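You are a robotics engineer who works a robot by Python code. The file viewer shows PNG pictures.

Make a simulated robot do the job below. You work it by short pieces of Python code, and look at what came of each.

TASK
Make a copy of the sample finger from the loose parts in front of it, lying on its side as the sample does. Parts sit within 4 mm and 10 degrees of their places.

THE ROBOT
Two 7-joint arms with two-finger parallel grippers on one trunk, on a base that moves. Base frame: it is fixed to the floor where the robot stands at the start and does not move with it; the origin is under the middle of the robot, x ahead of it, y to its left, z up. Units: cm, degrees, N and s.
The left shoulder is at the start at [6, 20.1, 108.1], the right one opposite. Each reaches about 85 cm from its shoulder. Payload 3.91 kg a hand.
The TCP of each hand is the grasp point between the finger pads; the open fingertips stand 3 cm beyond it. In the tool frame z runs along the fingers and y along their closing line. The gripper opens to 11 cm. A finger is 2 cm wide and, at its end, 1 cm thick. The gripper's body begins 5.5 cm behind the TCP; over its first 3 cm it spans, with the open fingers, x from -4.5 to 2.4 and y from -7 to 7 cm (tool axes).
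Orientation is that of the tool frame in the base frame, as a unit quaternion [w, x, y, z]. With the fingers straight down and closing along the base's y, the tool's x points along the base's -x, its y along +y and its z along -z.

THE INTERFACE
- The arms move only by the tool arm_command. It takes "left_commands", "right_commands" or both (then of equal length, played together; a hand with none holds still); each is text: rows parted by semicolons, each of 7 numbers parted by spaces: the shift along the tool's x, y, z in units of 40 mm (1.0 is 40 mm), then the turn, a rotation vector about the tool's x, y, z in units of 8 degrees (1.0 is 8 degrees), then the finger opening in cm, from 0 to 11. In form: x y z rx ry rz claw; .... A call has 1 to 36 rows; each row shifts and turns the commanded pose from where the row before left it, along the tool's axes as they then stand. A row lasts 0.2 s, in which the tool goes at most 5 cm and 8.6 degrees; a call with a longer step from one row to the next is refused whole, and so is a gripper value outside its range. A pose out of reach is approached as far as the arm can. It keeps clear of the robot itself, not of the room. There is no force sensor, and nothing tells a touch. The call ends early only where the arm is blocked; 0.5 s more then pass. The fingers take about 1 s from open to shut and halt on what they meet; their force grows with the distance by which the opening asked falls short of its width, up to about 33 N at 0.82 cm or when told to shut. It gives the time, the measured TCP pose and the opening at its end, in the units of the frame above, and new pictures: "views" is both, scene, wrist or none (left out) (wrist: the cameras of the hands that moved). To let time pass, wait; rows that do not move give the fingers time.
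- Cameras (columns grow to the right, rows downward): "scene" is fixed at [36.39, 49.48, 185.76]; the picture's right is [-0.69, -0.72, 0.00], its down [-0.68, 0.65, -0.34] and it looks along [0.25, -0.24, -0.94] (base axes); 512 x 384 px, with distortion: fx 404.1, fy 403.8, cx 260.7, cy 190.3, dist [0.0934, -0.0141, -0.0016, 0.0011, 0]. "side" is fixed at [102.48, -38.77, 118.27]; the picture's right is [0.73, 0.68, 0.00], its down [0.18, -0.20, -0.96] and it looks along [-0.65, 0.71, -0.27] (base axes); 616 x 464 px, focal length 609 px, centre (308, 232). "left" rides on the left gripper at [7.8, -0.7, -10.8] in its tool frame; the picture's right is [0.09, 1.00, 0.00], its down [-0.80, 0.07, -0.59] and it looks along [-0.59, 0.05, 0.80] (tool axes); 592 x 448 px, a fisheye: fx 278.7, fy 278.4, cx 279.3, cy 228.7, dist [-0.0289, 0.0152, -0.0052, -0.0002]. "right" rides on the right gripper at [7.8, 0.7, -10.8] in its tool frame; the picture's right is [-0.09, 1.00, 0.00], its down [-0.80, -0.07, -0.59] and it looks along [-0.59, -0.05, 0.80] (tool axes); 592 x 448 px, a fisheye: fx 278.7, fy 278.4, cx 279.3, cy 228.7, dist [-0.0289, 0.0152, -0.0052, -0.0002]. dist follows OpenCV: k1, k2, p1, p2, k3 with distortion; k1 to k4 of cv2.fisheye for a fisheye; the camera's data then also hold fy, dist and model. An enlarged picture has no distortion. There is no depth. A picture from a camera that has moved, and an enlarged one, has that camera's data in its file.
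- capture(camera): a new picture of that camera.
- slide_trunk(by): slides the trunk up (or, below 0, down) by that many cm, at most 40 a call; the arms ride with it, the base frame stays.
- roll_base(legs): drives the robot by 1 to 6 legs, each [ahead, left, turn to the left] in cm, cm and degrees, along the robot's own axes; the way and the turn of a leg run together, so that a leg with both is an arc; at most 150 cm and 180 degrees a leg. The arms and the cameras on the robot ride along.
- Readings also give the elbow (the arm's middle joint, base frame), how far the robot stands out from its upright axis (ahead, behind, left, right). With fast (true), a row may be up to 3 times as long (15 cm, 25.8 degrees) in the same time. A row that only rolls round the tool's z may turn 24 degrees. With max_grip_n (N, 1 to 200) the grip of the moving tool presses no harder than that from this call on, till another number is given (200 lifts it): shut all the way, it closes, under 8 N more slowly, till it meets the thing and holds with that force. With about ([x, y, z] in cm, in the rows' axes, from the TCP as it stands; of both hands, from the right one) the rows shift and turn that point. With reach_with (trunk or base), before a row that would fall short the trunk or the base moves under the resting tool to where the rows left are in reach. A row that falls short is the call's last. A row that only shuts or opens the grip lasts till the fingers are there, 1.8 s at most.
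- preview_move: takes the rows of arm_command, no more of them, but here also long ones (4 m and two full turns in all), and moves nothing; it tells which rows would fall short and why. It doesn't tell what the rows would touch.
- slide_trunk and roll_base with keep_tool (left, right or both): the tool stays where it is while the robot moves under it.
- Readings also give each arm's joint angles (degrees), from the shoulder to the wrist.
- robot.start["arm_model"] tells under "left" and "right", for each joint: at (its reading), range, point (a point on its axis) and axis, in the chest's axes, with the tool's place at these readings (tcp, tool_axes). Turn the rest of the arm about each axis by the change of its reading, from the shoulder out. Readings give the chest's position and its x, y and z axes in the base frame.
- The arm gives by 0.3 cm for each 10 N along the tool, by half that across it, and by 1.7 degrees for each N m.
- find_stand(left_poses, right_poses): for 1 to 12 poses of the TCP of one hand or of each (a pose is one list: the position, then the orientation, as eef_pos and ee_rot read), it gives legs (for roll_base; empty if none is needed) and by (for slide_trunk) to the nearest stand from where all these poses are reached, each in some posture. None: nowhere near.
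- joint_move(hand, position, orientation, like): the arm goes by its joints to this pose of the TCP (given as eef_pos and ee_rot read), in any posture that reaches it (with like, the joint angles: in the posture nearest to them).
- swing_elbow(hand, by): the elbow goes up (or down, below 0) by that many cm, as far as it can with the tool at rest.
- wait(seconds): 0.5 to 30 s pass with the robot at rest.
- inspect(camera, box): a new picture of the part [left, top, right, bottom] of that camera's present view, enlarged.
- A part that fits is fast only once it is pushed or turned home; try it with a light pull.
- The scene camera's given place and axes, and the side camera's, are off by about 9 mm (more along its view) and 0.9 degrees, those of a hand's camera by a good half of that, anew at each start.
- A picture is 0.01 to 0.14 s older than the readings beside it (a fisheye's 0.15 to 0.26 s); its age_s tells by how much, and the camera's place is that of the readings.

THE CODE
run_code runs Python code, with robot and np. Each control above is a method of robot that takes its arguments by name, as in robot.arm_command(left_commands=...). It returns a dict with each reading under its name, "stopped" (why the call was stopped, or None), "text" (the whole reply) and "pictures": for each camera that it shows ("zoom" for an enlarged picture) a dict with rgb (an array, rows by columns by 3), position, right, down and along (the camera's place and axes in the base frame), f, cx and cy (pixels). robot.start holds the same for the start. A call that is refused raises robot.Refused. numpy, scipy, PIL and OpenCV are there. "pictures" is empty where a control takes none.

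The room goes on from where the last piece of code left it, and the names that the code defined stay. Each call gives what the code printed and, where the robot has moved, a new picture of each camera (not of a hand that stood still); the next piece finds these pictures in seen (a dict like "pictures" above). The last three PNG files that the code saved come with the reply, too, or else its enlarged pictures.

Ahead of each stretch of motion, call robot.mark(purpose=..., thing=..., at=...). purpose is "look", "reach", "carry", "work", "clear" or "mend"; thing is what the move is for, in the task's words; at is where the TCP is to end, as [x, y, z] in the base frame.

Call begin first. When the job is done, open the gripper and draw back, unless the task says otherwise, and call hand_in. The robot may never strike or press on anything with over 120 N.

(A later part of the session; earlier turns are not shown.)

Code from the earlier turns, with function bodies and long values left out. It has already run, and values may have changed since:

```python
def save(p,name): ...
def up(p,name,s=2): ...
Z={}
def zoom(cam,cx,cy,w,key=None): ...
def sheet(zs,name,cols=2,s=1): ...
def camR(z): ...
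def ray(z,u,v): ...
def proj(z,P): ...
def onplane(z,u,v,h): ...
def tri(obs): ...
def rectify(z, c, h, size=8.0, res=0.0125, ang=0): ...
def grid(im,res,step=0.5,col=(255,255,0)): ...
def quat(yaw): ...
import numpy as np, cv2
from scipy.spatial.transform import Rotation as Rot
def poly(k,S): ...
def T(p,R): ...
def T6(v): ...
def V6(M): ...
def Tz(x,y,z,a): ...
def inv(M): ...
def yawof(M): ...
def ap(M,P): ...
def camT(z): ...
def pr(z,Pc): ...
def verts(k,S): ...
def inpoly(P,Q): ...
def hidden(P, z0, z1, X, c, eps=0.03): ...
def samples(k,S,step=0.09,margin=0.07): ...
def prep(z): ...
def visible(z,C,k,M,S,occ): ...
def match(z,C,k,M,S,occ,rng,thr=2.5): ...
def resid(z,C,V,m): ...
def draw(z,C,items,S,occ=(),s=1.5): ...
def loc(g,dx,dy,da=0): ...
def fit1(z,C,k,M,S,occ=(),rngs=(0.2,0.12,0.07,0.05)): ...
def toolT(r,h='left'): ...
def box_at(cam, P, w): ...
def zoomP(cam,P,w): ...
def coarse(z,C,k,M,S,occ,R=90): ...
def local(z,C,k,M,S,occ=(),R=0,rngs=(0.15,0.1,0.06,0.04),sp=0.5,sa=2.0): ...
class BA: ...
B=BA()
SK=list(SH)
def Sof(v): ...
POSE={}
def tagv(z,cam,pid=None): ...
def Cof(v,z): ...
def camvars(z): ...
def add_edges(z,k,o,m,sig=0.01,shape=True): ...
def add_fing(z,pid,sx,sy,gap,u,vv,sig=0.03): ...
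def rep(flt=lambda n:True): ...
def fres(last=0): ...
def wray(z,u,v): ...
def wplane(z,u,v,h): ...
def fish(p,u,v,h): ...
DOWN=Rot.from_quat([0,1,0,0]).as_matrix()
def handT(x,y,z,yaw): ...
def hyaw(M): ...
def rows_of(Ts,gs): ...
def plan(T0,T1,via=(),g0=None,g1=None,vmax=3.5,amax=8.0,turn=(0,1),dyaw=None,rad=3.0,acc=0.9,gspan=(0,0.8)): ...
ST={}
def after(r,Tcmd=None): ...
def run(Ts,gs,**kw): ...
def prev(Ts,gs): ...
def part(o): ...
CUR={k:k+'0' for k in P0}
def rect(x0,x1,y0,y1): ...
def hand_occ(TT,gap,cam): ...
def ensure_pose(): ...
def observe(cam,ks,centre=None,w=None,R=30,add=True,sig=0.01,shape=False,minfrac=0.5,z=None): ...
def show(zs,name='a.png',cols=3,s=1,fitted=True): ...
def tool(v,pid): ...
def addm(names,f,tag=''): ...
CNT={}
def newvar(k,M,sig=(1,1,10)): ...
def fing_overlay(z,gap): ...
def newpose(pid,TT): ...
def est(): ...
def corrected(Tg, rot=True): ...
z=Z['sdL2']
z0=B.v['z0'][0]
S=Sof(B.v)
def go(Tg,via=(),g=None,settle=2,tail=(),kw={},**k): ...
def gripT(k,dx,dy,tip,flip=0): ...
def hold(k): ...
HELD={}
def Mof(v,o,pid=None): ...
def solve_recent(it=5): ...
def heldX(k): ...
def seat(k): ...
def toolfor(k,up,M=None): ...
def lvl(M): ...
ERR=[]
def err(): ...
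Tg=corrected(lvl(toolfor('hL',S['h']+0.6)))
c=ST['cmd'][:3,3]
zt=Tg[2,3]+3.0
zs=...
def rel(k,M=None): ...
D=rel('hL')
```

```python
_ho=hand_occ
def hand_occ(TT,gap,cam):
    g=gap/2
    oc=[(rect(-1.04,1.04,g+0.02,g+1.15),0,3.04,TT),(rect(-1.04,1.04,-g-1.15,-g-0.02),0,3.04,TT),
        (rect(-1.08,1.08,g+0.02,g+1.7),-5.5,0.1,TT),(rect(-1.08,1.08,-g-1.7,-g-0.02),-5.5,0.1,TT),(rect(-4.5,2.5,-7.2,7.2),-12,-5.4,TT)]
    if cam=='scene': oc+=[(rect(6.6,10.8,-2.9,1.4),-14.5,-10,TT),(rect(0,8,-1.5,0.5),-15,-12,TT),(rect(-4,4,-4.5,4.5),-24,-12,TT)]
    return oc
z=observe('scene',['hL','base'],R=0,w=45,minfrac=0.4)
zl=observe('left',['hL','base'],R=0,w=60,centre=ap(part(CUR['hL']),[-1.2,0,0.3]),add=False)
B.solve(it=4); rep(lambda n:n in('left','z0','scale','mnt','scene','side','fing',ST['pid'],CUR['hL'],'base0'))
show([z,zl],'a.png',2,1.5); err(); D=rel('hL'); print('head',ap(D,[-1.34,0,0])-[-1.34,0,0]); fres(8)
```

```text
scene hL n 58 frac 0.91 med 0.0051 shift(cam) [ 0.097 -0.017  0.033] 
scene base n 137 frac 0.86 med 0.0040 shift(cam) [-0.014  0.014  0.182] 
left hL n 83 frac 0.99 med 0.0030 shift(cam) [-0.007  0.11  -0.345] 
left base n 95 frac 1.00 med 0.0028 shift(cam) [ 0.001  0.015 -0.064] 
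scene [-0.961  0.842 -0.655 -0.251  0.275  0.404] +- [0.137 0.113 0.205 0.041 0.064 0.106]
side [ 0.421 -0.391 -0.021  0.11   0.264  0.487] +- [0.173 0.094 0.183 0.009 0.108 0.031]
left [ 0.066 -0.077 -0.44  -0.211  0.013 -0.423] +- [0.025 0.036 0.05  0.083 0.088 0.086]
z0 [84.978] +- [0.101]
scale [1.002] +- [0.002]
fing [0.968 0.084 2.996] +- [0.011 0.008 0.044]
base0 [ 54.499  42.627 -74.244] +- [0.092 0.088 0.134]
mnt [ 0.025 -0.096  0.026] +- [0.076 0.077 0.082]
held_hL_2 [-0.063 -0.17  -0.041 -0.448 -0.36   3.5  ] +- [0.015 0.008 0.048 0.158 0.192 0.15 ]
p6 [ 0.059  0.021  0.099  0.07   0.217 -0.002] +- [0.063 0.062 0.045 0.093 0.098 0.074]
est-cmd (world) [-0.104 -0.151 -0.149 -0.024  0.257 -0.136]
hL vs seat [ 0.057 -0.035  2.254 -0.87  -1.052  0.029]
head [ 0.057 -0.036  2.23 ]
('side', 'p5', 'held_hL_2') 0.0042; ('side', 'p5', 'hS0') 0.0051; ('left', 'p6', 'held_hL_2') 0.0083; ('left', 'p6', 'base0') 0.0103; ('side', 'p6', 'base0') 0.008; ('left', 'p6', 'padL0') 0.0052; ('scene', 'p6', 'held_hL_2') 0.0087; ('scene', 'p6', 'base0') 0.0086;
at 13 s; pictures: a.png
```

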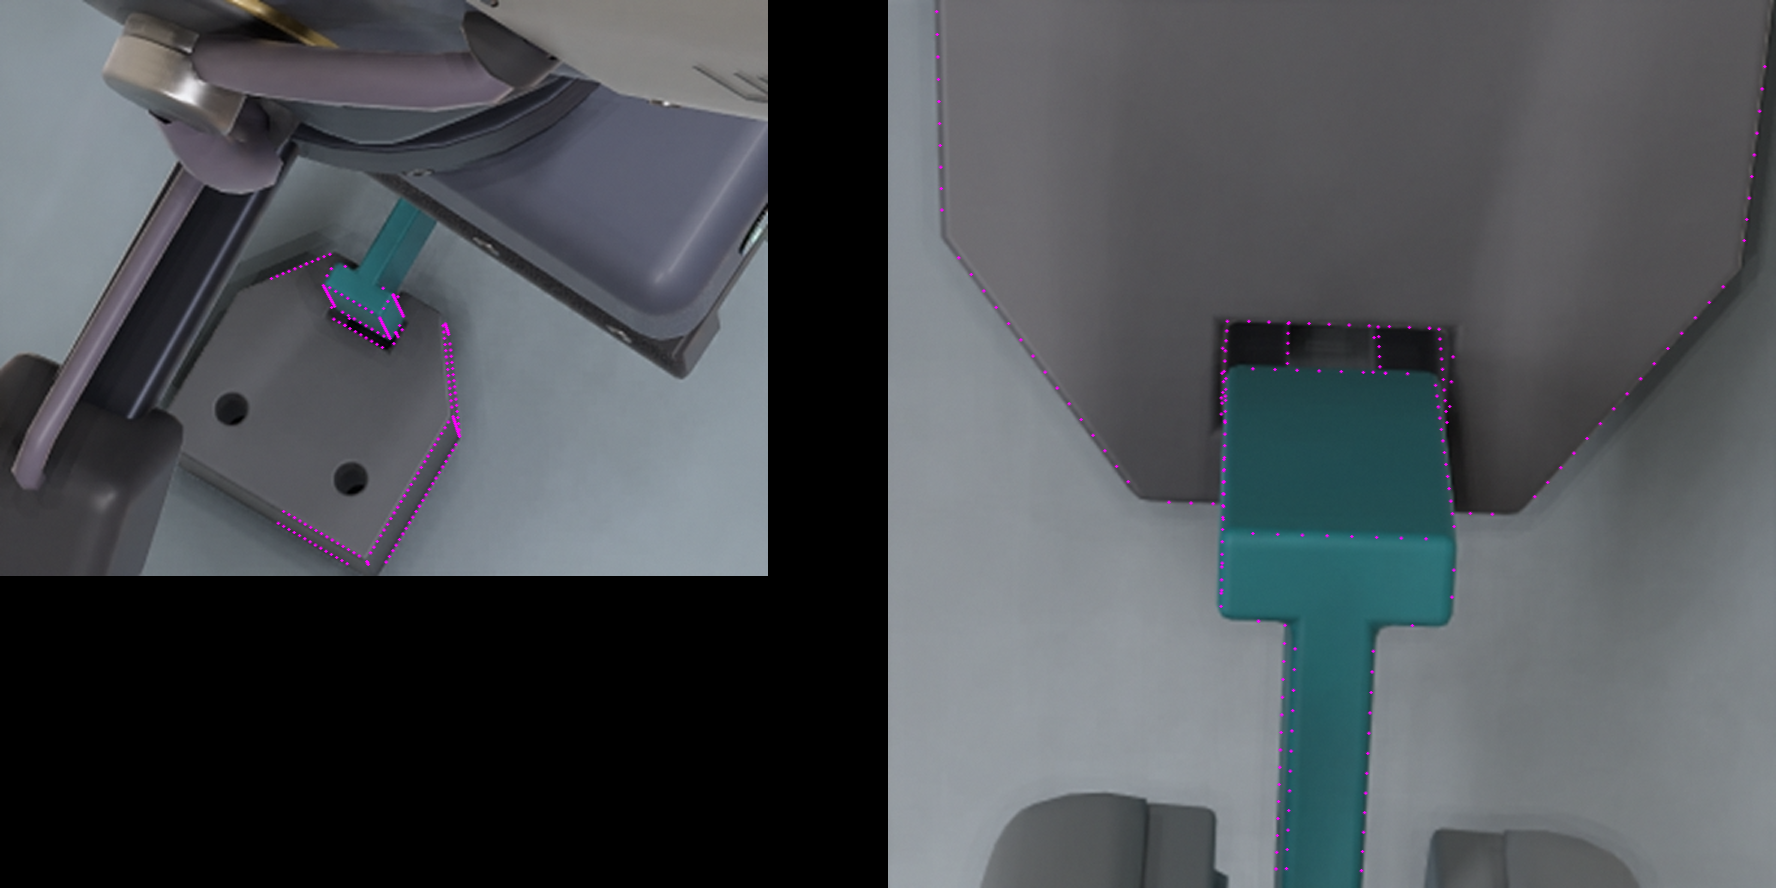

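```python
HK={'hL':'hI','hS':'hI','padL':'hP','padS':'hP','nail':'hN','base':'h','prox':'hK','dist':'hK'}
for n,x in [('hI',1.91),('hP',1.91),('hN',1.94),('hK',1.96)]:
    SK.append(n); B.v['shape']=np.r_[B.v['shape'],x]; mu,sg=B.prior['shape']; B.prior['shape']=(np.r_[mu,x],np.r_[sg,0.06])
def verts(k,S):
    P=poly(k,S); n=len(P)
    return np.r_[np.c_[P,np.zeros(n)],np.c_[P,np.full(n,S[HK[k]])]]
_vis=visible
def visible(z,C,k,M,S,occ):
    S2=dict(S); S2['h']=S[HK[k]]; return _vis(z,C,k,M,S2,occ)
def clo(f): return {n:c.cell_contents for n,c in zip(f.__code__.co_freevars,f.__closure__)}
def rematch(shape=True):
    S=Sof(B.v)
    for ns,f,t in B.fac:
        if t[2]=='fing': continue
        c=clo(f); z,k,o,m=c['z'],c['k'],c['o'],c['m']
        occ=list(z.get('occ',[]))+[(poly(k2,S),-0.01,S[HK[k2]]+0.01,M2) for k2,M2 in z.get('items',[]) if k2!=k]
        m2,M=local(z,Cof(B.v,z),k,Mof(B.v,o,z['pid']),S,occ,rngs=(0.08,0.05,0.04),sp=0.2,sa=1)
        if m2 is not None: m.update(m2)
        if shape and 'shape' not in ns: ns.append('shape')
import time; t0=time.time()
for _ in range(2):
    rematch(); B.solve(it=3)
    print({k:round(float(x),3) for k,x in Sof(B.v).items()},time.time()-t0)
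rep(lambda n:n in('left','z0','scale','mnt','scene','side','fing',ST['pid'],CUR['hL'],'base0')); fres()
show([z,zl],'a.png',2,1.5); err(); D=rel('hL'); print('head',ap(D,[-1.34,0,0])-[-1.34,0,0])
```

```text
{'h': 1.959, 'nk': 0.221, 'nd': 0.375, 'sh': 0.522, 'sd': 0.863, 'bw': 1.782, 'bL': 3.547, 'bs': 1.182, 'fw': 0.892, 'w': 0.888, 'pL': 6.156, 'do': 0.556, 'di': 0.757, 'dd': 0.432, 'dL': 5.175, 'dp': 2.59, 'dn': 3.98, 'no': 0.356, 'ni': 0.565, 'tc': 0.594, 'ty': 0.012, 'web': 0.162, 'hh': 0.468, 'ht': 0.366, 'LL': 3.043, 'LS': 2.227, 'pt': 0.617, 'pc': 0.188, 'pc2': 0.195, 'PL': 4.534, 'PS': 3.183, 'to': 0.458, 'ti': 0.675, 'td': 0.428, 'nt': 0.389, 'nr': 1.074, 'nf': 1.975, 'nsh': 1.201, 'nto': 0.265, 'nti': 0.49, 'ntip': 0.095, 'hI': 1.956, 'hP': 1.952, 'hN': 1.942, 'hK': 1.943} 6.485989570617676
{'h': 1.96, 'nk': 0.221, 'nd': 0.375, 'sh': 0.522, 'sd': 0.862, 'bw': 1.782, 'bL': 3.545, 'bs': 1.181, 'fw': 0.895, 'w': 0.888, 'pL': 6.154, 'do': 0.556, 'di': 0.757, 'dd': 0.432, 'dL': 5.172, 'dp': 2.587, 'dn': 3.977, 'no': 0.356, 'ni': 0.565, 'tc': 0.593, 'ty': 0.013, 'web': 0.162, 'hh': 0.468, 'ht': 0.365, 'LL': 3.041, 'LS': 2.226, 'pt': 0.616, 'pc': 0.187, 'pc2': 0.193, 'PL': 4.529, 'PS': 3.181, 'to': 0.459, 'ti': 0.674, 'td': 0.428, 'nt': 0.391, 'nr': 1.073, 'nf': 1.975, 'nsh': 1.2, 'nto': 0.266, 'nti': 0.49, 'ntip': 0.095, 'hI': 1.961, 'hP': 1.956, 'hN': 1.943, 'hK': 1.943} 14.014803409576416
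scene [-1.014  0.897 -0.637 -0.217  0.309  0.399] +- [0.137 0.116 0.205 0.044 0.064 0.106]
side [ 0.427 -0.39  -0.012  0.109  0.259  0.519] +- [0.173 0.095 0.183 0.011 0.108 0.032]
left [ 0.071 -0.071 -0.439 -0.195 -0.004 -0.431] +- [0.025 0.036 0.05  0.083 0.089 0.086]
z0 [84.968] +- [0.101]
scale [1.001] +- [0.003]
fing [0.967 0.084 2.994] +- [0.011 0.008 0.044]
base0 [ 54.493  42.626 -74.321] +- [0.092 0.088 0.134]
mnt [ 0.02 -0.1   0.03] +- [0.076 0.077 0.082]
held_hL_2 [-0.062 -0.168 -0.048 -0.365 -0.376  3.487] +- [0.015 0.007 0.048 0.156 0.192 0.15 ]
p6 [ 0.059  0.022  0.102  0.05   0.176 -0.014] +- [0.063 0.062 0.045 0.093 0.099 0.074]
('scene', None, 'base0') 0.0075; ('scene', None, 'prox0') 0.0033; ('scene', None, 'dist0') 0.0028; ('scene', None, 'hL0') 0.0052; ('scene', None, 'hS0') 0.0062; ('scene', None, 'padL0') 0.0067; ('scene', None, 'padS0') 0.0046; ('scene', None, 'nail0') 0.0038; ('side', None, 'base0') 0.0059; ('side', None, 'prox0') 0.0068; ('side', None, 'dist0') 0.0088; ('side', None, 'hL0') 0.0037; ('side', None, 'hS0') 0.0043; ('side', None, 'padL0') 0.0067; ('side', None, 'padS0') 0.0082; ('side', None, 'nail0') 0.0043; ('left', 'p0', 'base0') 0.0045; ('left', 'p0', 'prox0') 0.0082; ('left', 'p0', 'hS0') 0.0066; ('left', 'p0', 'padL0') 0.0065; ('side', 'p0', 'fing') 0.0112; ('side', 'p0', 'fing') 0.0262; ('side', 'p0', 'fing') 0.019; ('side', 'pR0', 'fing') 0.0146; ('side', 'pR0', 'fing') 0.0096; ('left', 'p0', 'fing') 0.0084; ('left', 'p0', 'fing') 0.0057; ('left', 'p0', 'fing') 0.0099; ('left', 'p0', 'fing') 0.0217; ('left', 'p1', 'base0') 0.0048; ('left', 'p1', 'prox0') 0.0065; ('left', 'p1', 'dist0') 0.0048; ('left', 'p1', 'hL0') 0.0047; ('left', 'p1', 'hS0') 0.0063; ('left', 'p1', 'padL0') 0.0054; ('left', 'p1', 'nail0') 0.0034; ('left', 'p1',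 'padS0') 0.0052; ('scene', 'p2', 'hL_1') 0.0087; ('left', 'p2', 'hL_1') 0.0061; ('left', 'p2', 'hS0') 0.0051; ('left', 'p2', 'dist0') 0.0045; ('left', 'p2', 'fing') 0.0011; ('left', 'p2', 'fing') 0.004; ('left', 'p3', 'hL_1') 0.0049; ('left', 'p3', 'hS0') 0.004; ('side', 'p3', 'hL_1') 0.0043; ('side', 'p3', 'hS0') 0.0054; ('side', 'p101', 'fing') 0.0156; ('side', 'p101', 'fing') 0.0122; ('side', 'p102', 'fing') 0.0079; ('side', 'p102', 'fing') 0.0113; ('left', 'p4', 'hL_1') 0.0053; ('left', 'p4', 'hS0') 0.0047; ('side', 'p4', 'hL_1') 0.0045; ('side', 'p4', 'hS0') 0.0065; ('left', 'p4', 'nail0') 0.0041; ('side', 'p4', 'fing') 0.0029; ('side', 'p4', 'fing') 0.0068; ('left', 'p5', 'held_hL_2') 0.0085; ('left', 'p5', 'hS0') 0.0046; ('side', 'p5', 'held_hL_2') 0.0044; ('side', 'p5', 'hS0') 0.004; ('left', 'p6', 'held_hL_2') 0.0079; ('left', 'p6', 'base0') 0.0089; ('side', 'p6', 'base0') 0.0054; ('left', 'p6', 'padL0') 0.0058; ('scene', 'p6', 'held_hL_2') 0.0094; ('scene', 'p6', 'base0') 0.0069; est-cmd (world) [-0.106 -0.157 -0.157 -0.06   0.228 -0.124]
hL vs seat [ 0.064 -0.029  2.249 -0.769 -1.113  0.105]
head [ 0.064 -0.031  2.223]
at 13 s; pictures: a.png
```

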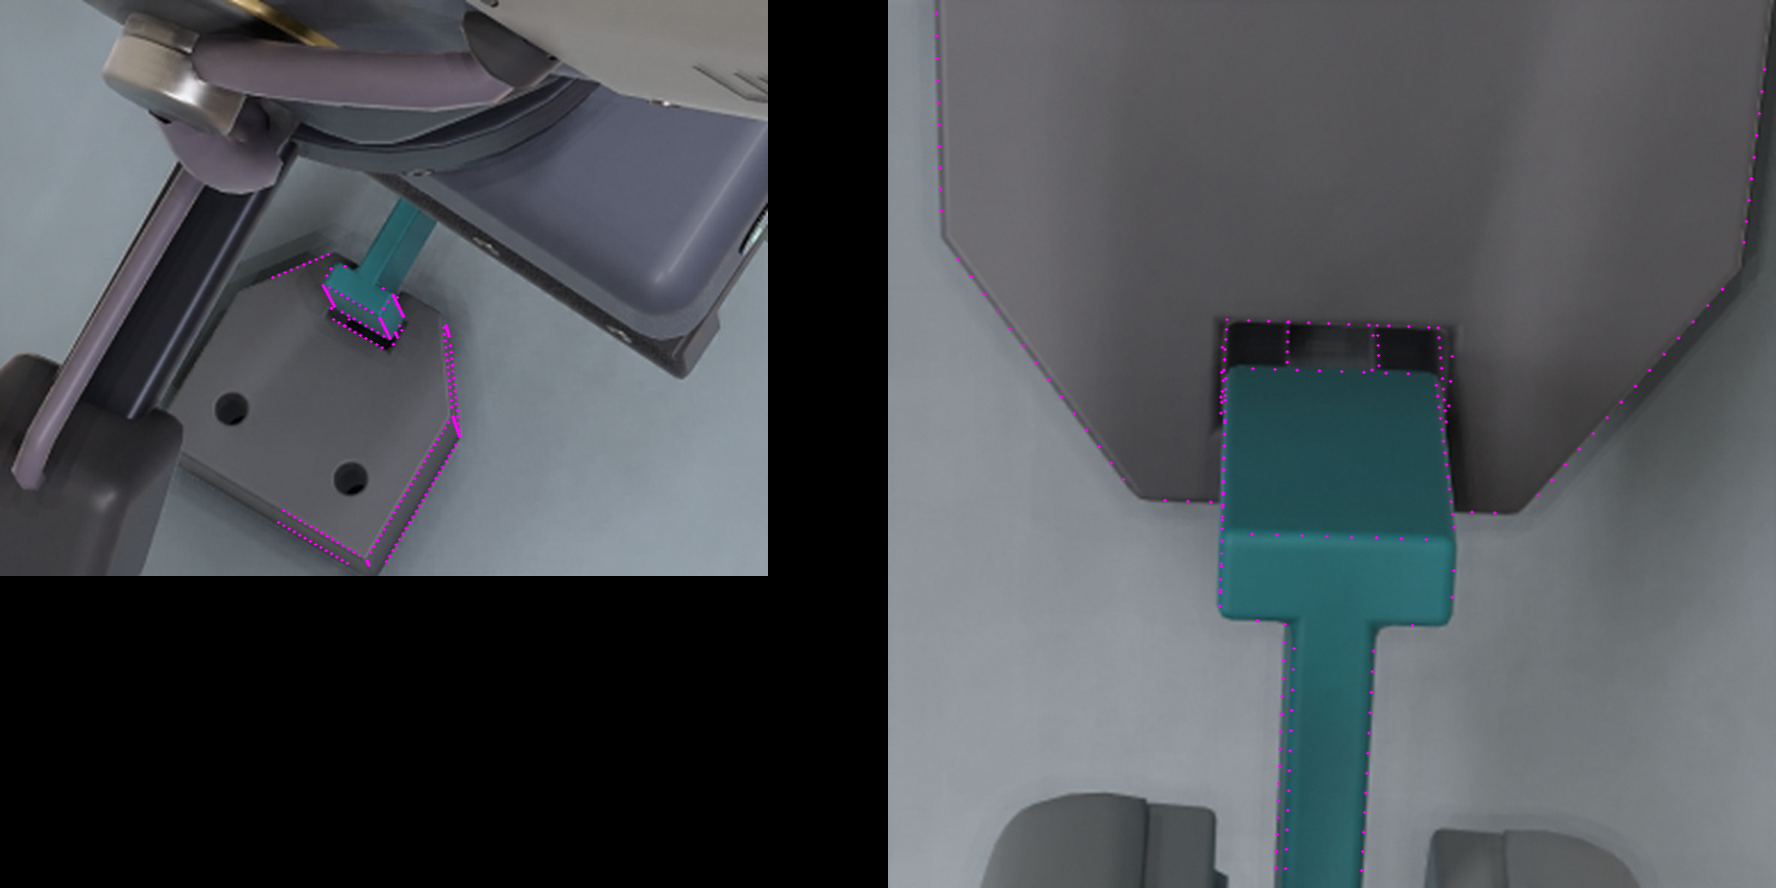

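```python
def shiftcmd(du,dv,dz,M,dyaw=0,piv=None):
    d=M[:3,:3]@np.array([du,dv,dz]); C=ST['cmd'].copy()
    if dyaw:
        p=C[:3,3] if piv is None else piv
        C=T(p,np.eye(3))@Tz(0,0,0,dyaw)@T(-p,np.eye(3))@C
    C[:3,3]+=d; return C
E0=est().copy()
r=go(shiftcmd(-0.03,0.03,-0.22,seat('hL')),vmax=0.3,acc=0.3)
zs=[observe('left',['hL','base'],R=10,w=130,sig=0.005),observe('scene',['hL','base'],R=0,w=45,minfrac=0.4),observe('side',['base'],R=0,w=70),observe('left',['padL'],R=20,w=100)]
zl=observe('left',['hL','base'],R=0,w=60,centre=ap(part(CUR['hL']),[-1.2,0,0.3]),add=False)
solve_recent(); show([zs[1],zl],'a.png',2,1.5); err(); D=rel('hL'); print('head',ap(D,[-1.34,0,0])-[-1.34,0,0]); print('moved',seat('hL')[:3,:3].T@(est()[:3,3]-E0[:3,3]))
```

```text
reading-cmd [-0.081 -0.206 -0.017  0.118 -0.236  0.224]
t 14.1 stopped None [55.03, 40.55, 90.54] yaw -77.66 gap 0.88 j [46.8, 21.4, -2.7, 103.5, -17.8, 41.2, -100.0] elbow [35.92, 32.87, 134.75] chest [12.0, -1.5, 108.14]
cam-derived vs reading [-0.017  0.197  0.109  0.029  0.245 -0.214]
left hL n 134 frac 0.89 med 0.0076 shift(cam) [-0.011  0.007 -0.078] 
left base n 200 frac 0.98 med 0.0042 shift(cam) [-0.003 -0.057 -0.05 ] 
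scene hL n 63 frac 0.94 med 0.0044 shift(cam) [ 0.006 -0.003  0.024] 
scene base n 144 frac 0.89 med 0.0032 shift(cam) [-0.029  0.031  0.282] 
side base n 164 frac 0.87 med 0.0061 shift(cam) [-0.073 -0.021 -0.365] 
left padL n 234 frac 0.96 med 0.0056 shift(cam) [-0.054 -0.056  0.007] 
left hL n 85 frac 0.98 med 0.0028 shift(cam) [-0.006  0.088 -0.346] 
left base n 86 frac 0.97 med 0.0033 shift(cam) [-0.003 -0.043 -0.065] 
est-cmd (world) [-0.059 -0.127 -0.103 -0.391  0.133 -0.047]
hL vs seat [ 0.02   0.053  2.089 -0.23  -1.139  0.001]
head [0.02  0.053 2.062]
moved [-0.046  0.083 -0.165]
at 14 s; pictures: scene, side, a.png
```

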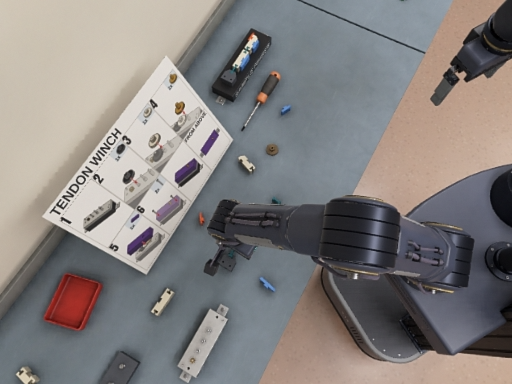

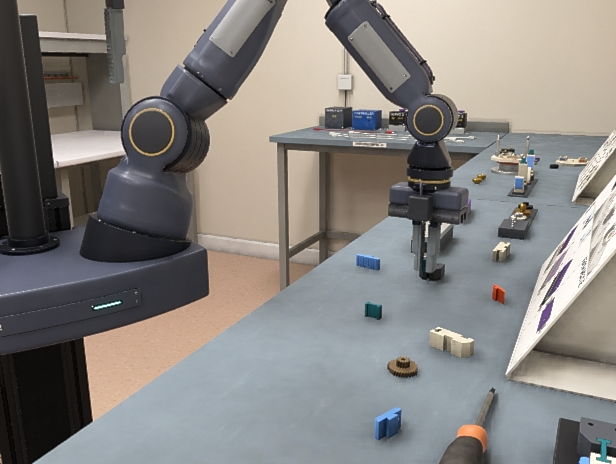

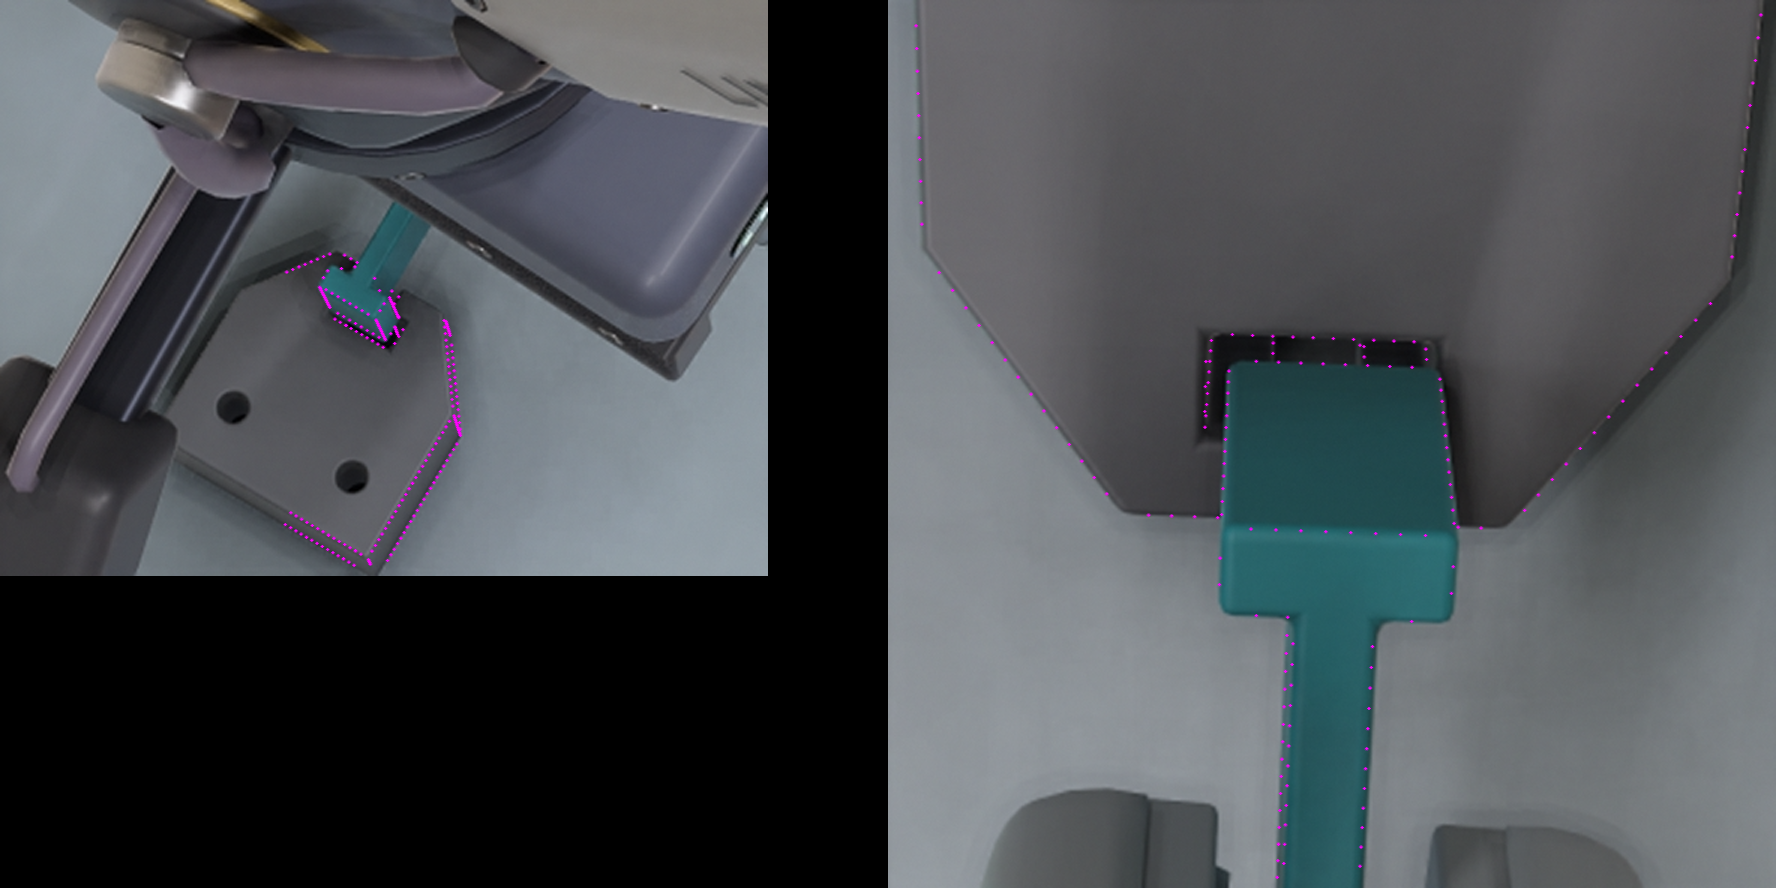

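```python
E0=est().copy()
c=shiftcmd(-0.01,-0.04,-0.06,seat('hL'))[:3,3]
r=go(shiftcmd(-0.01,-0.04,-0.75,seat('hL')),via=[c],vmax=0.25,acc=0.3)
def check(k,t,cen,w=130,scene=True,side=True,refs=()):
    zs=[observe('left',[k]+t,R=12,w=w,sig=0.005,centre=None if w else cen,minfrac=0.4)]
    if scene: zs.append(observe('scene',[k]+t,R=0,w=50,minfrac=0.5,centre=cen))
    if side: zs.append(observe('side',[k]+t,R=0,w=80,centre=cen))
    for q in refs: observe('left',[q],R=25)
    solve_recent(); err(); return zs
zs=check('hL',['base'],ap(seat('hL'),[-1.3,0,2]),refs=['padL'])
zl=observe('left',['hL','base'],R=0,w=60,centre=ap(part(CUR['hL']),[-1.2,0,0.8]),add=False)
show(zs+[zl],'a.png',2); D=rel('hL'); print('head',ap(D,[-1.34,0,0])-[-1.34,0,0]); print('moved',seat('hL')[:3,:3].T@(est()[:3,3]-E0[:3,3]))
```

```text
reading-cmd [-0.136 -0.136  0.063  0.172  0.015  0.063]
t 15.4 stopped None [55.07, 40.51, 89.71] yaw -77.50 gap 0.88 j [46.9, 22.4, -2.9, 103.6, -18.0, 40.1, -99.9] elbow [36.2, 33.03, 134.22] chest [12.0, -1.5, 108.14]
cam-derived vs reading [ 0.068  0.075 -0.031  0.07  -0.079  0.048]
left hL n 133 frac 0.96 med 0.0051 shift(cam) [-0.006  0.017 -0.283] 
left base n 172 frac 0.98 med 0.0038 shift(cam) [-0.018 -0.099 -0.104] 
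scene hL n 44 frac 0.88 med 0.0043 shift(cam) [ 0.012 -0.074  0.023] 
scene base n 108 frac 0.76 med 0.0046 shift(cam) [-0.071  0.019 -0.012] 
side hL hidden
side base n 146 frac 0.89 med 0.0060 shift(cam) [ 0.074 -0.004  0.026] 
left padL n 239 frac 0.98 med 0.0054 shift(cam) [-0.087 -0.077 -0.071] 
est-cmd (world) [-0.089 -0.184 -0.067 -0.271  0.047 -0.17 ]
left hL n 81 frac 0.99 med 0.0039 shift(cam) [ 0.002  0.065 -0.295] 
left base n 69 frac 1.00 med 0.0026 shift(cam) [-0.003  0.024 -0.073] 
hL vs seat [ 0.031 -0.028  1.408  0.128 -0.931 -0.456]
head [ 0.031 -0.017  1.386]
moved [ 0.037 -0.084 -0.714]
at 15 s; pictures: scene, left, side, a.png
```

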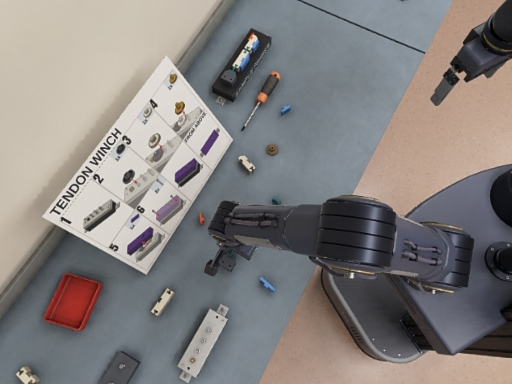

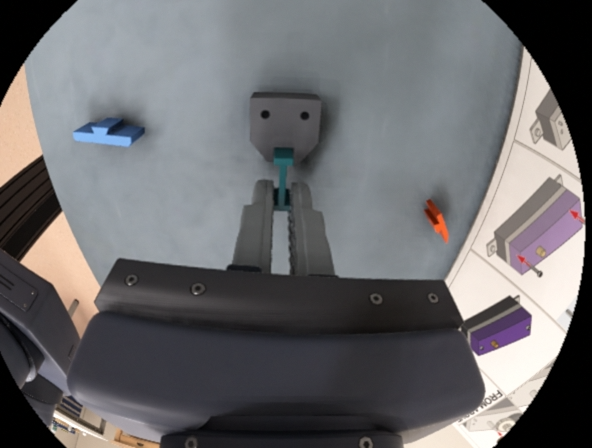

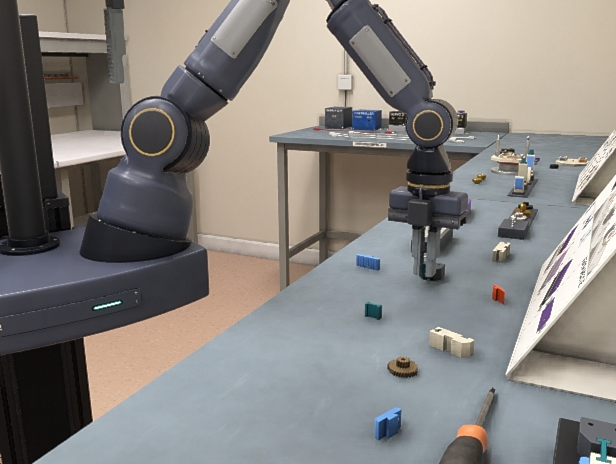

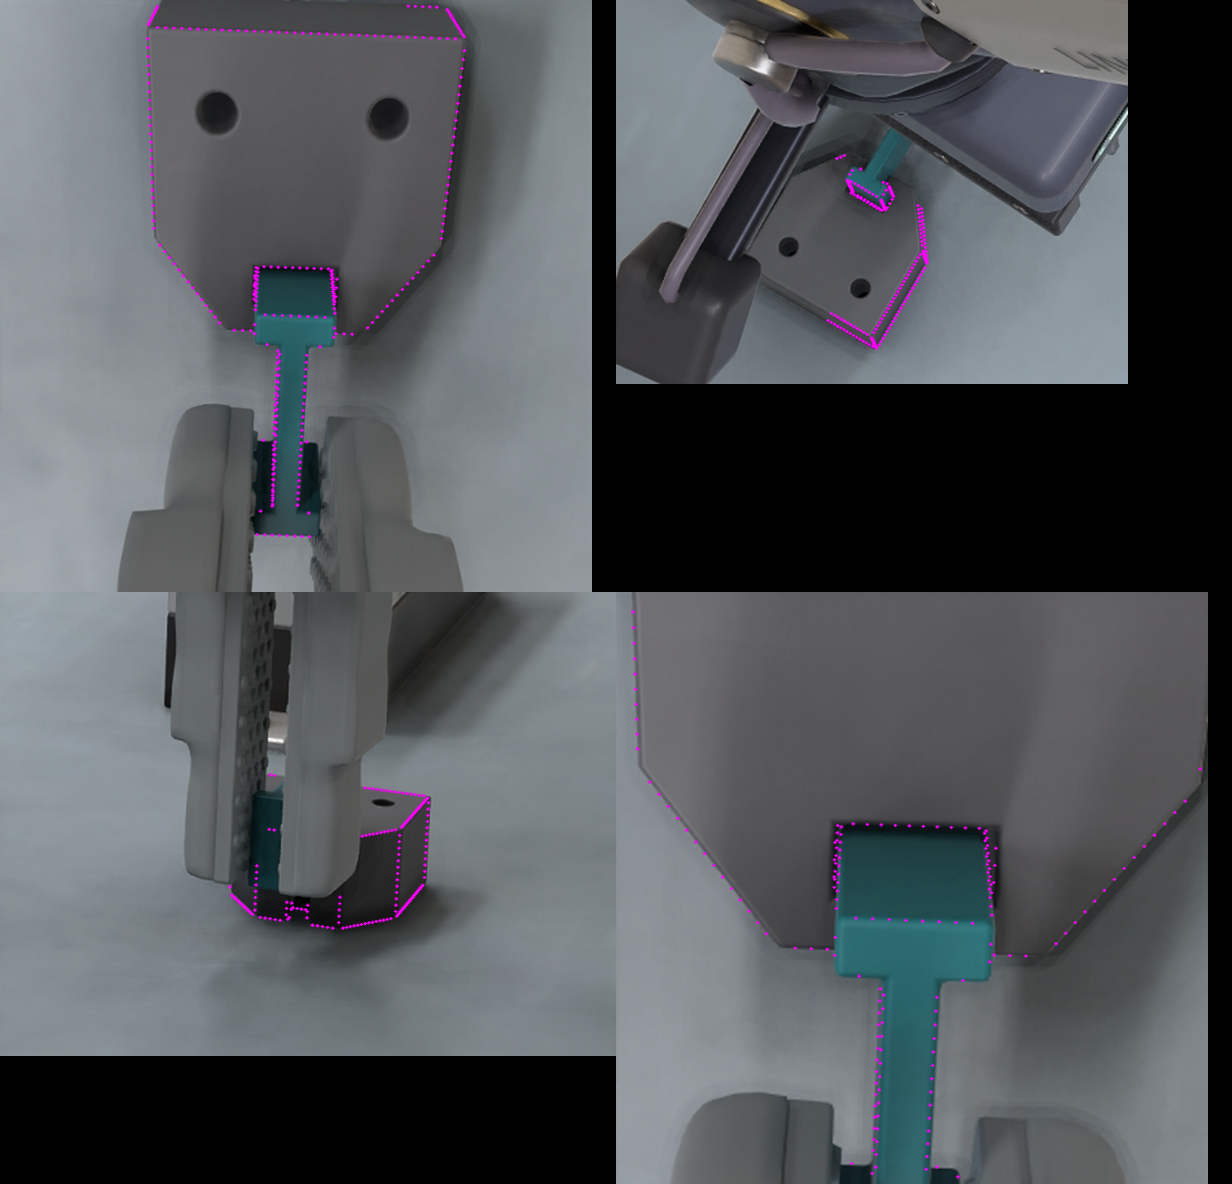

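```python
r=go(shiftcmd(-0.01,0.0,-1.45,seat('hL')),vmax=0.5,acc=0.4)
newvar('base',part(CUR['base']),(0.1,0.1,1.5))
zs=check('hL',['base'],ap(seat('hL'),[-1.3,0,2]),refs=['padL','nail'])
zl=observe('left',['hL','base'],R=0,w=60,centre=ap(part(CUR['hL']),[-1.2,0,1.8]),add=False)
for z in zs+[zl]: z['items']=[]
show(zs+[zl],'a.png',2); D=rel('hL'); print('head',ap(D,[-1.34,0,0])-[-1.34,0,0]); print(B.v[CUR['base']],B.v['base0'])
```

```text
reading-cmd [-0.021  0.036 -0.047  0.172  0.015  0.063]
t 16.7 stopped None [55.21, 40.67, 88.37] yaw -77.50 gap 0.88 j [47.2, 24.4, -3.1, 103.5, -18.3, 38.1, -99.6] elbow [37.06, 33.4, 133.42] chest [12.0, -1.51, 108.14]
cam-derived vs reading [-0.111  0.121  0.122 -0.027  0.016 -0.028]
left hL n 105 frac 0.85 med 0.0081 shift(cam) [ 0.005  0.041 -0.553] 
left base n 175 frac 0.98 med 0.0037 shift(cam) [ 0.131 -0.116  0.034] 
scene hL hidden
scene base n 135 frac 0.76 med 0.0078 shift(cam) [ 0.018 -0.365 -1.798] 
side hL hidden
side base n 92 frac 0.89 med 0.0053 shift(cam) [0.195 0.018 0.205] 
left padL n 239 frac 0.98 med 0.0053 shift(cam) [ 0.007 -0.08   0.08 ] 
left nail n 153 frac 0.92 med 0.0020 shift(cam) [-0.005 -0.086  0.081] 
est-cmd (world) [ 0.069 -0.112  0.011 -0.094  0.069  0.021]
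left hL n 76 frac 0.84 med 0.0048 shift(cam) [ 0.002  0.139 -0.695] 
left base n 69 frac 0.97 med 0.0048 shift(cam) [ 0.081  0.    -0.01 ] 
hL vs seat [ 0.031  0.017  0.039  0.094 -0.824 -0.752]
head [0.031 0.035 0.02 ]
[ 54.601  42.709 -73.811] [ 54.5    42.635 -74.198]
at 17 s; pictures: scene, left, side, a.png
```

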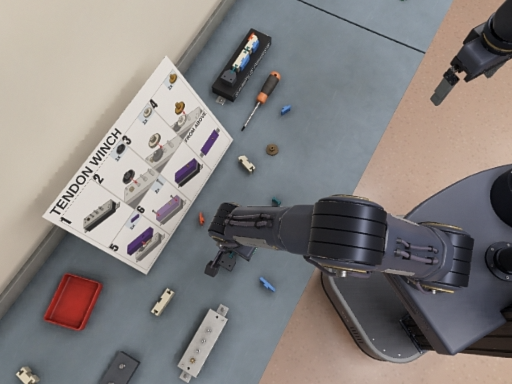

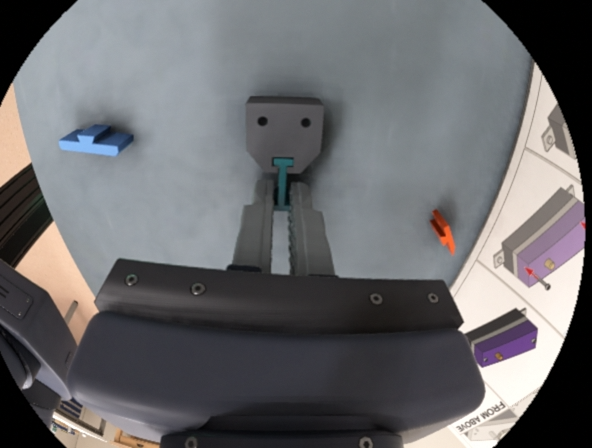

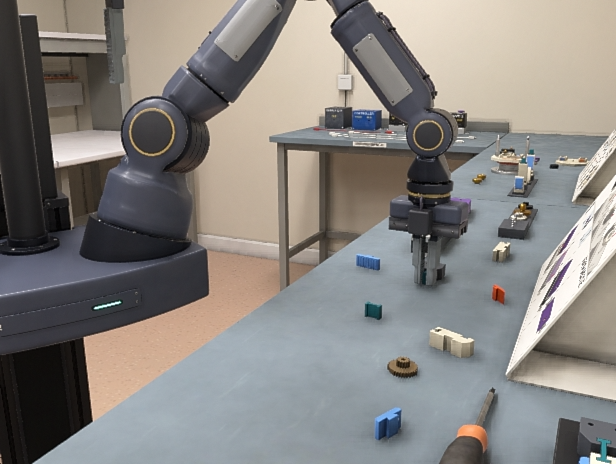

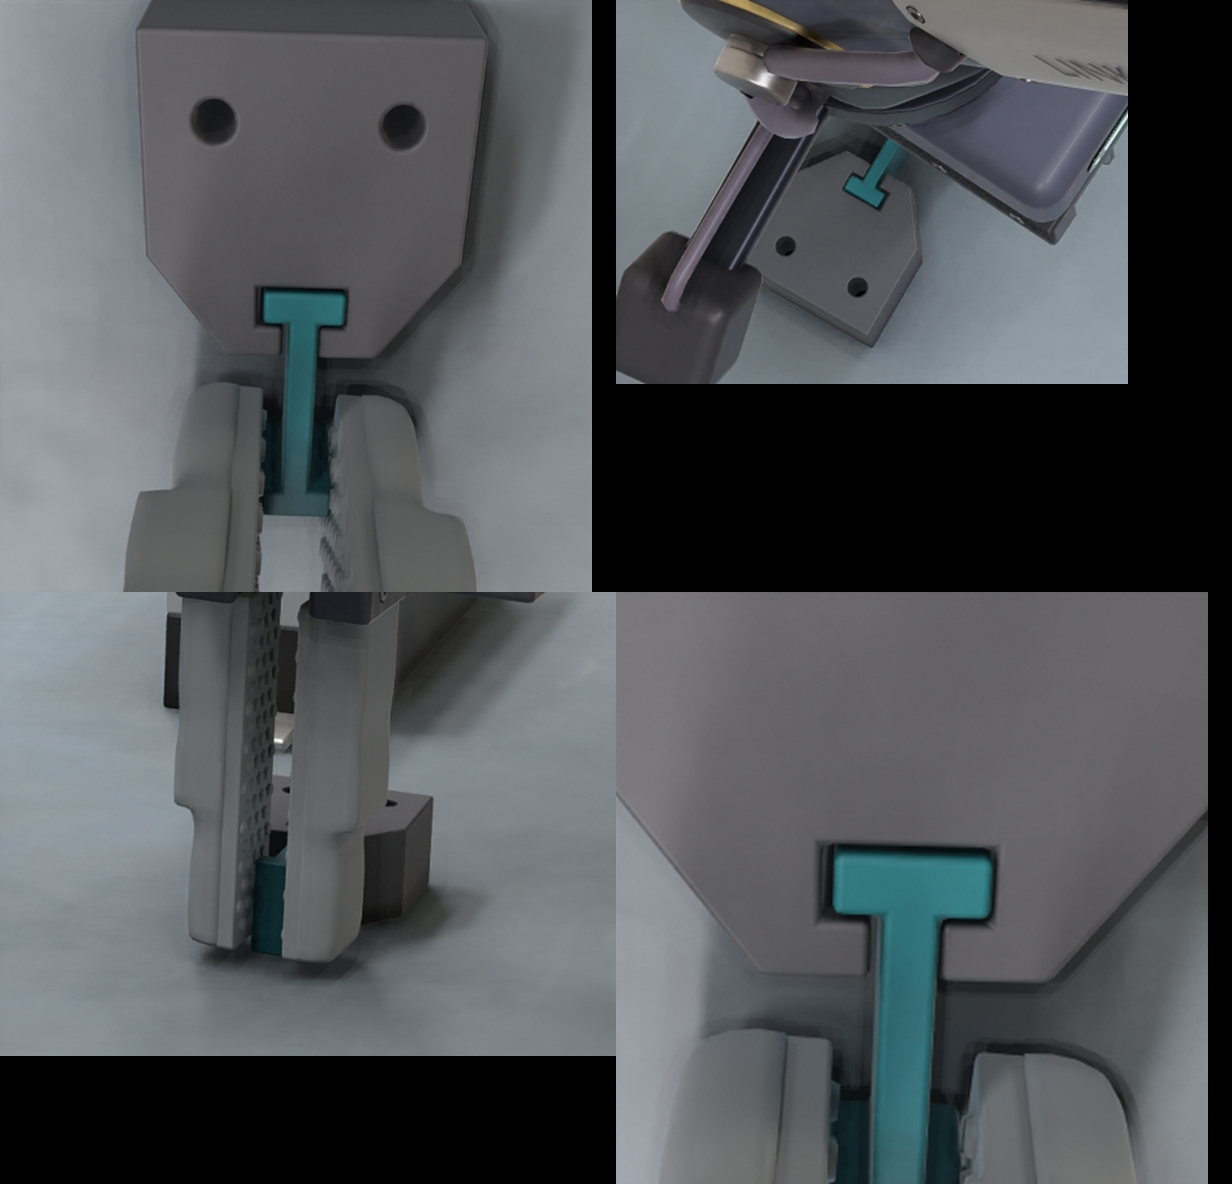

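```python
def rows_release(g,n=1):
    return [ST['cmd']]*(n+1),[g]*n
def release_and_go(k,Tg,gopen,g,zt,dyaw=None,nextthing='',at=None,up=3.0,turn=(0.08,0.92),vmax=3.5,rad=3.0):
    newvar(k,part(CUR[k]),(0.15,0.15,3))
    c=ST['cmd'][:3,3].copy()
    robot.mark(purpose='clear',thing=NAME[k],at=[float(c[0]),float(c[1]),float(c[2]+up)])
    Ts,gs=rows_release(gopen)
    r=run(Ts,gs)
    robot.mark(purpose='reach',thing=nextthing,at=[float(x) for x in at])
    Ts,gs=plan(ST['cmd'],Tg,via=[[c[0],c[1],zt],[Tg[0,3],Tg[1,3],zt]],g0=gopen,g1=g,dyaw=dyaw,turn=turn,rad=rad,vmax=vmax,gspan=(0.25,0.8))
    Ts+= [Ts[-1]]*2; gs+=[gs[-1]]*2
    return Ts,gs
NAME={'hL':'long hinge','hS':'short hinge','prox':'long link','dist':'tip link','padL':'long pad','padS':'short pad','nail':'nail'}
z0=B.v['z0'][0]; S=Sof(B.v)
Tg=gripT('prox',-1.6,0,2.8); Tg[:3,3]-=[-0.05,-0.1,0]
c=ST['cmd'][:3,3].copy(); zt=z0+3+6.5
Ts,gs=plan(ST['cmd'],Tg,via=[[c[0],c[1],zt],[Tg[0,3],Tg[1,3],zt]],g0=2.2,g1=3.8,dyaw=(hyaw(Tg)-hyaw(ST['cmd']))%360,turn=(0.12,0.93),rad=3,amax=8.4,gspan=(0.25,0.8))
print(len(gs)); prev(Ts,gs)
print(np.array([np.r_[t[:3,3],hyaw(t)] for t in Ts]))
```

```text
26
26 every row is in reach
[[ 55.17   40.682  88.323 -77.435]
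 [ 55.17   40.682  88.994 -77.435]
 [ 55.17   40.682  90.558 -77.435]
 [ 55.19   40.812  92.589 -73.214]
 [ 55.307  41.553  93.832 -64.858]
 [ 55.476  42.636  94.357 -56.501]
 [ 55.644  43.706  94.468 -48.144]
 [ 55.799  44.701  94.468 -39.787]
 [ 55.946  45.637  94.468 -31.431]
 [ 56.086  46.533  94.468 -23.074]
 [ 56.222  47.399  94.468 -14.717]
 [ 56.354  48.244  94.468  -6.36 ]
 [ 56.485  49.077  94.468   1.996]
 [ 56.614  49.902  94.468  10.353]
 [ 56.743  50.725  94.468  18.71 ]
 [ 56.872  51.552  94.468  27.067]
 [ 57.003  52.389  94.468  35.423]
 [ 57.137  53.241  94.468  43.78 ]
 [ 57.274  54.116  94.468  52.137]
 [ 57.416  55.025  94.468  60.494]
 [ 57.566  55.98   94.468  68.85 ]
 [ 57.726  57.001  94.468  77.207]
 [ 57.901  58.121  94.44   85.564]
 [ 58.096  59.369  94.165  93.921]
 [ 58.256  60.39   92.998 102.277]
 [ 58.262  60.429  91.439 103.466]
 [ 58.262  60.429  90.768 103.466]]
at 17 s; pictures: scene, side
```

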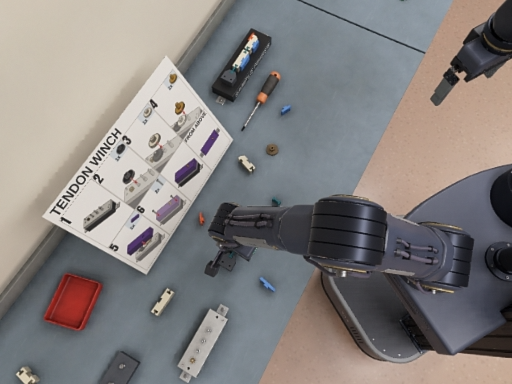

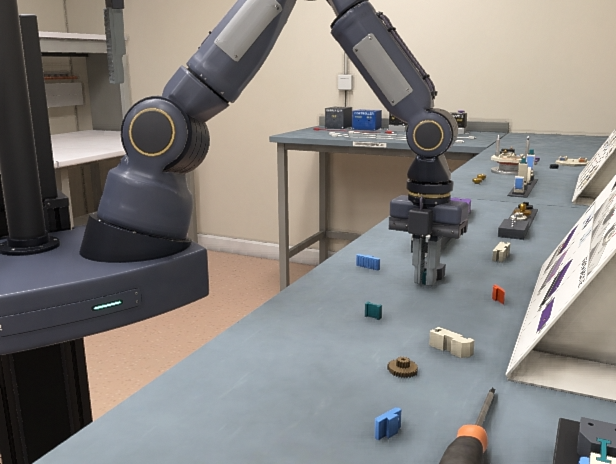

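```python
def release(k,gopen,up=3.0):
    newvar(k,part(CUR[k]),(0.15,0.15,3)); c=ST['cmd'][:3,3]
    robot.mark(purpose='clear',thing=NAME[k],at=[float(c[0]),float(c[1]),float(c[2]+up)])
    return run([ST['cmd']]*2,[gopen])
release('hL',2.2)
robot.mark(purpose='reach',thing='long link',at=[float(x) for x in gripT('prox',-1.6,0,0.35)[:3,3]])
r=run(Ts+[Ts[-1]]*2,gs+[gs[-1]]*2)
newvar('prox',part(CUR['prox']),(0.1,0.1,0.5))
zs=[observe('left',['prox'],R=50,w=150,sig=0.005),observe('scene',['base','hL'],R=12,w=50),observe('side',['base','hL'],R=12,w=80),observe('side',['prox'],R=12,w=80)]
solve_recent(); show(zs,'a.png',2); err(); rel('hL'); print('grip err',V6(inv(est())@gripT('prox',-1.6,0,0.35)))
```

```text
reading-cmd [-0.01  -0.012 -0.017  0.261 -0.057  0.063]
t 17.5 stopped None [55.16, 40.67, 88.34] yaw -77.50 gap 2.18 j [47.2, 24.4, -3.2, 103.5, -18.3, 38.2, -99.7] elbow [37.06, 33.4, 133.42] chest [12.0, -1.5, 108.14]
reading-cmd [ 0.099  0.057  0.158 -0.199  0.303 -0.02 ]
t 23.2 stopped None [58.23, 60.32, 90.61] yaw 103.49 gap 3.77 j [47.2, 43.5, -34.6, 59.7, 18.2, 63.7, 43.0] elbow [44.44, 35.81, 125.02] chest [11.95, -1.39, 108.03]
cam-derived vs reading [-0.012  0.276 -0.01   0.036  0.004 -0.092]
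left prox n 406 frac 0.97 med 0.0048 shift(cam) [0.182 0.02  0.101] 
scene base n 44 frac 0.20 med 0.0027 shift(cam) [-0.357  0.779  3.608] REJECTED
scene hL n 8 frac 0.06 med 0.0061 shift(cam) [-0.288  0.294 -0.011] REJECTED
side base n 234 frac 0.88 med 0.0058 shift(cam) [ 0.052  0.012 -0.008] 
side hL n 112 frac 0.96 med 0.0058 shift(cam) [0.08  0.003 0.127] 
side prox n 342 frac 0.93 med 0.0032 shift(cam) [ 0.029 -0.006  0.096] 
est-cmd (world) [-0.017 -0.134 -0.119 -0.356  0.207  0.047]
hL vs seat [ 0.03   0.049  0.     0.     0.    -0.28 ]
grip err [-0.086  0.024  2.331  0.285 -0.298  0.049]
at 23 s; pictures: scene, left, side, a.png
```

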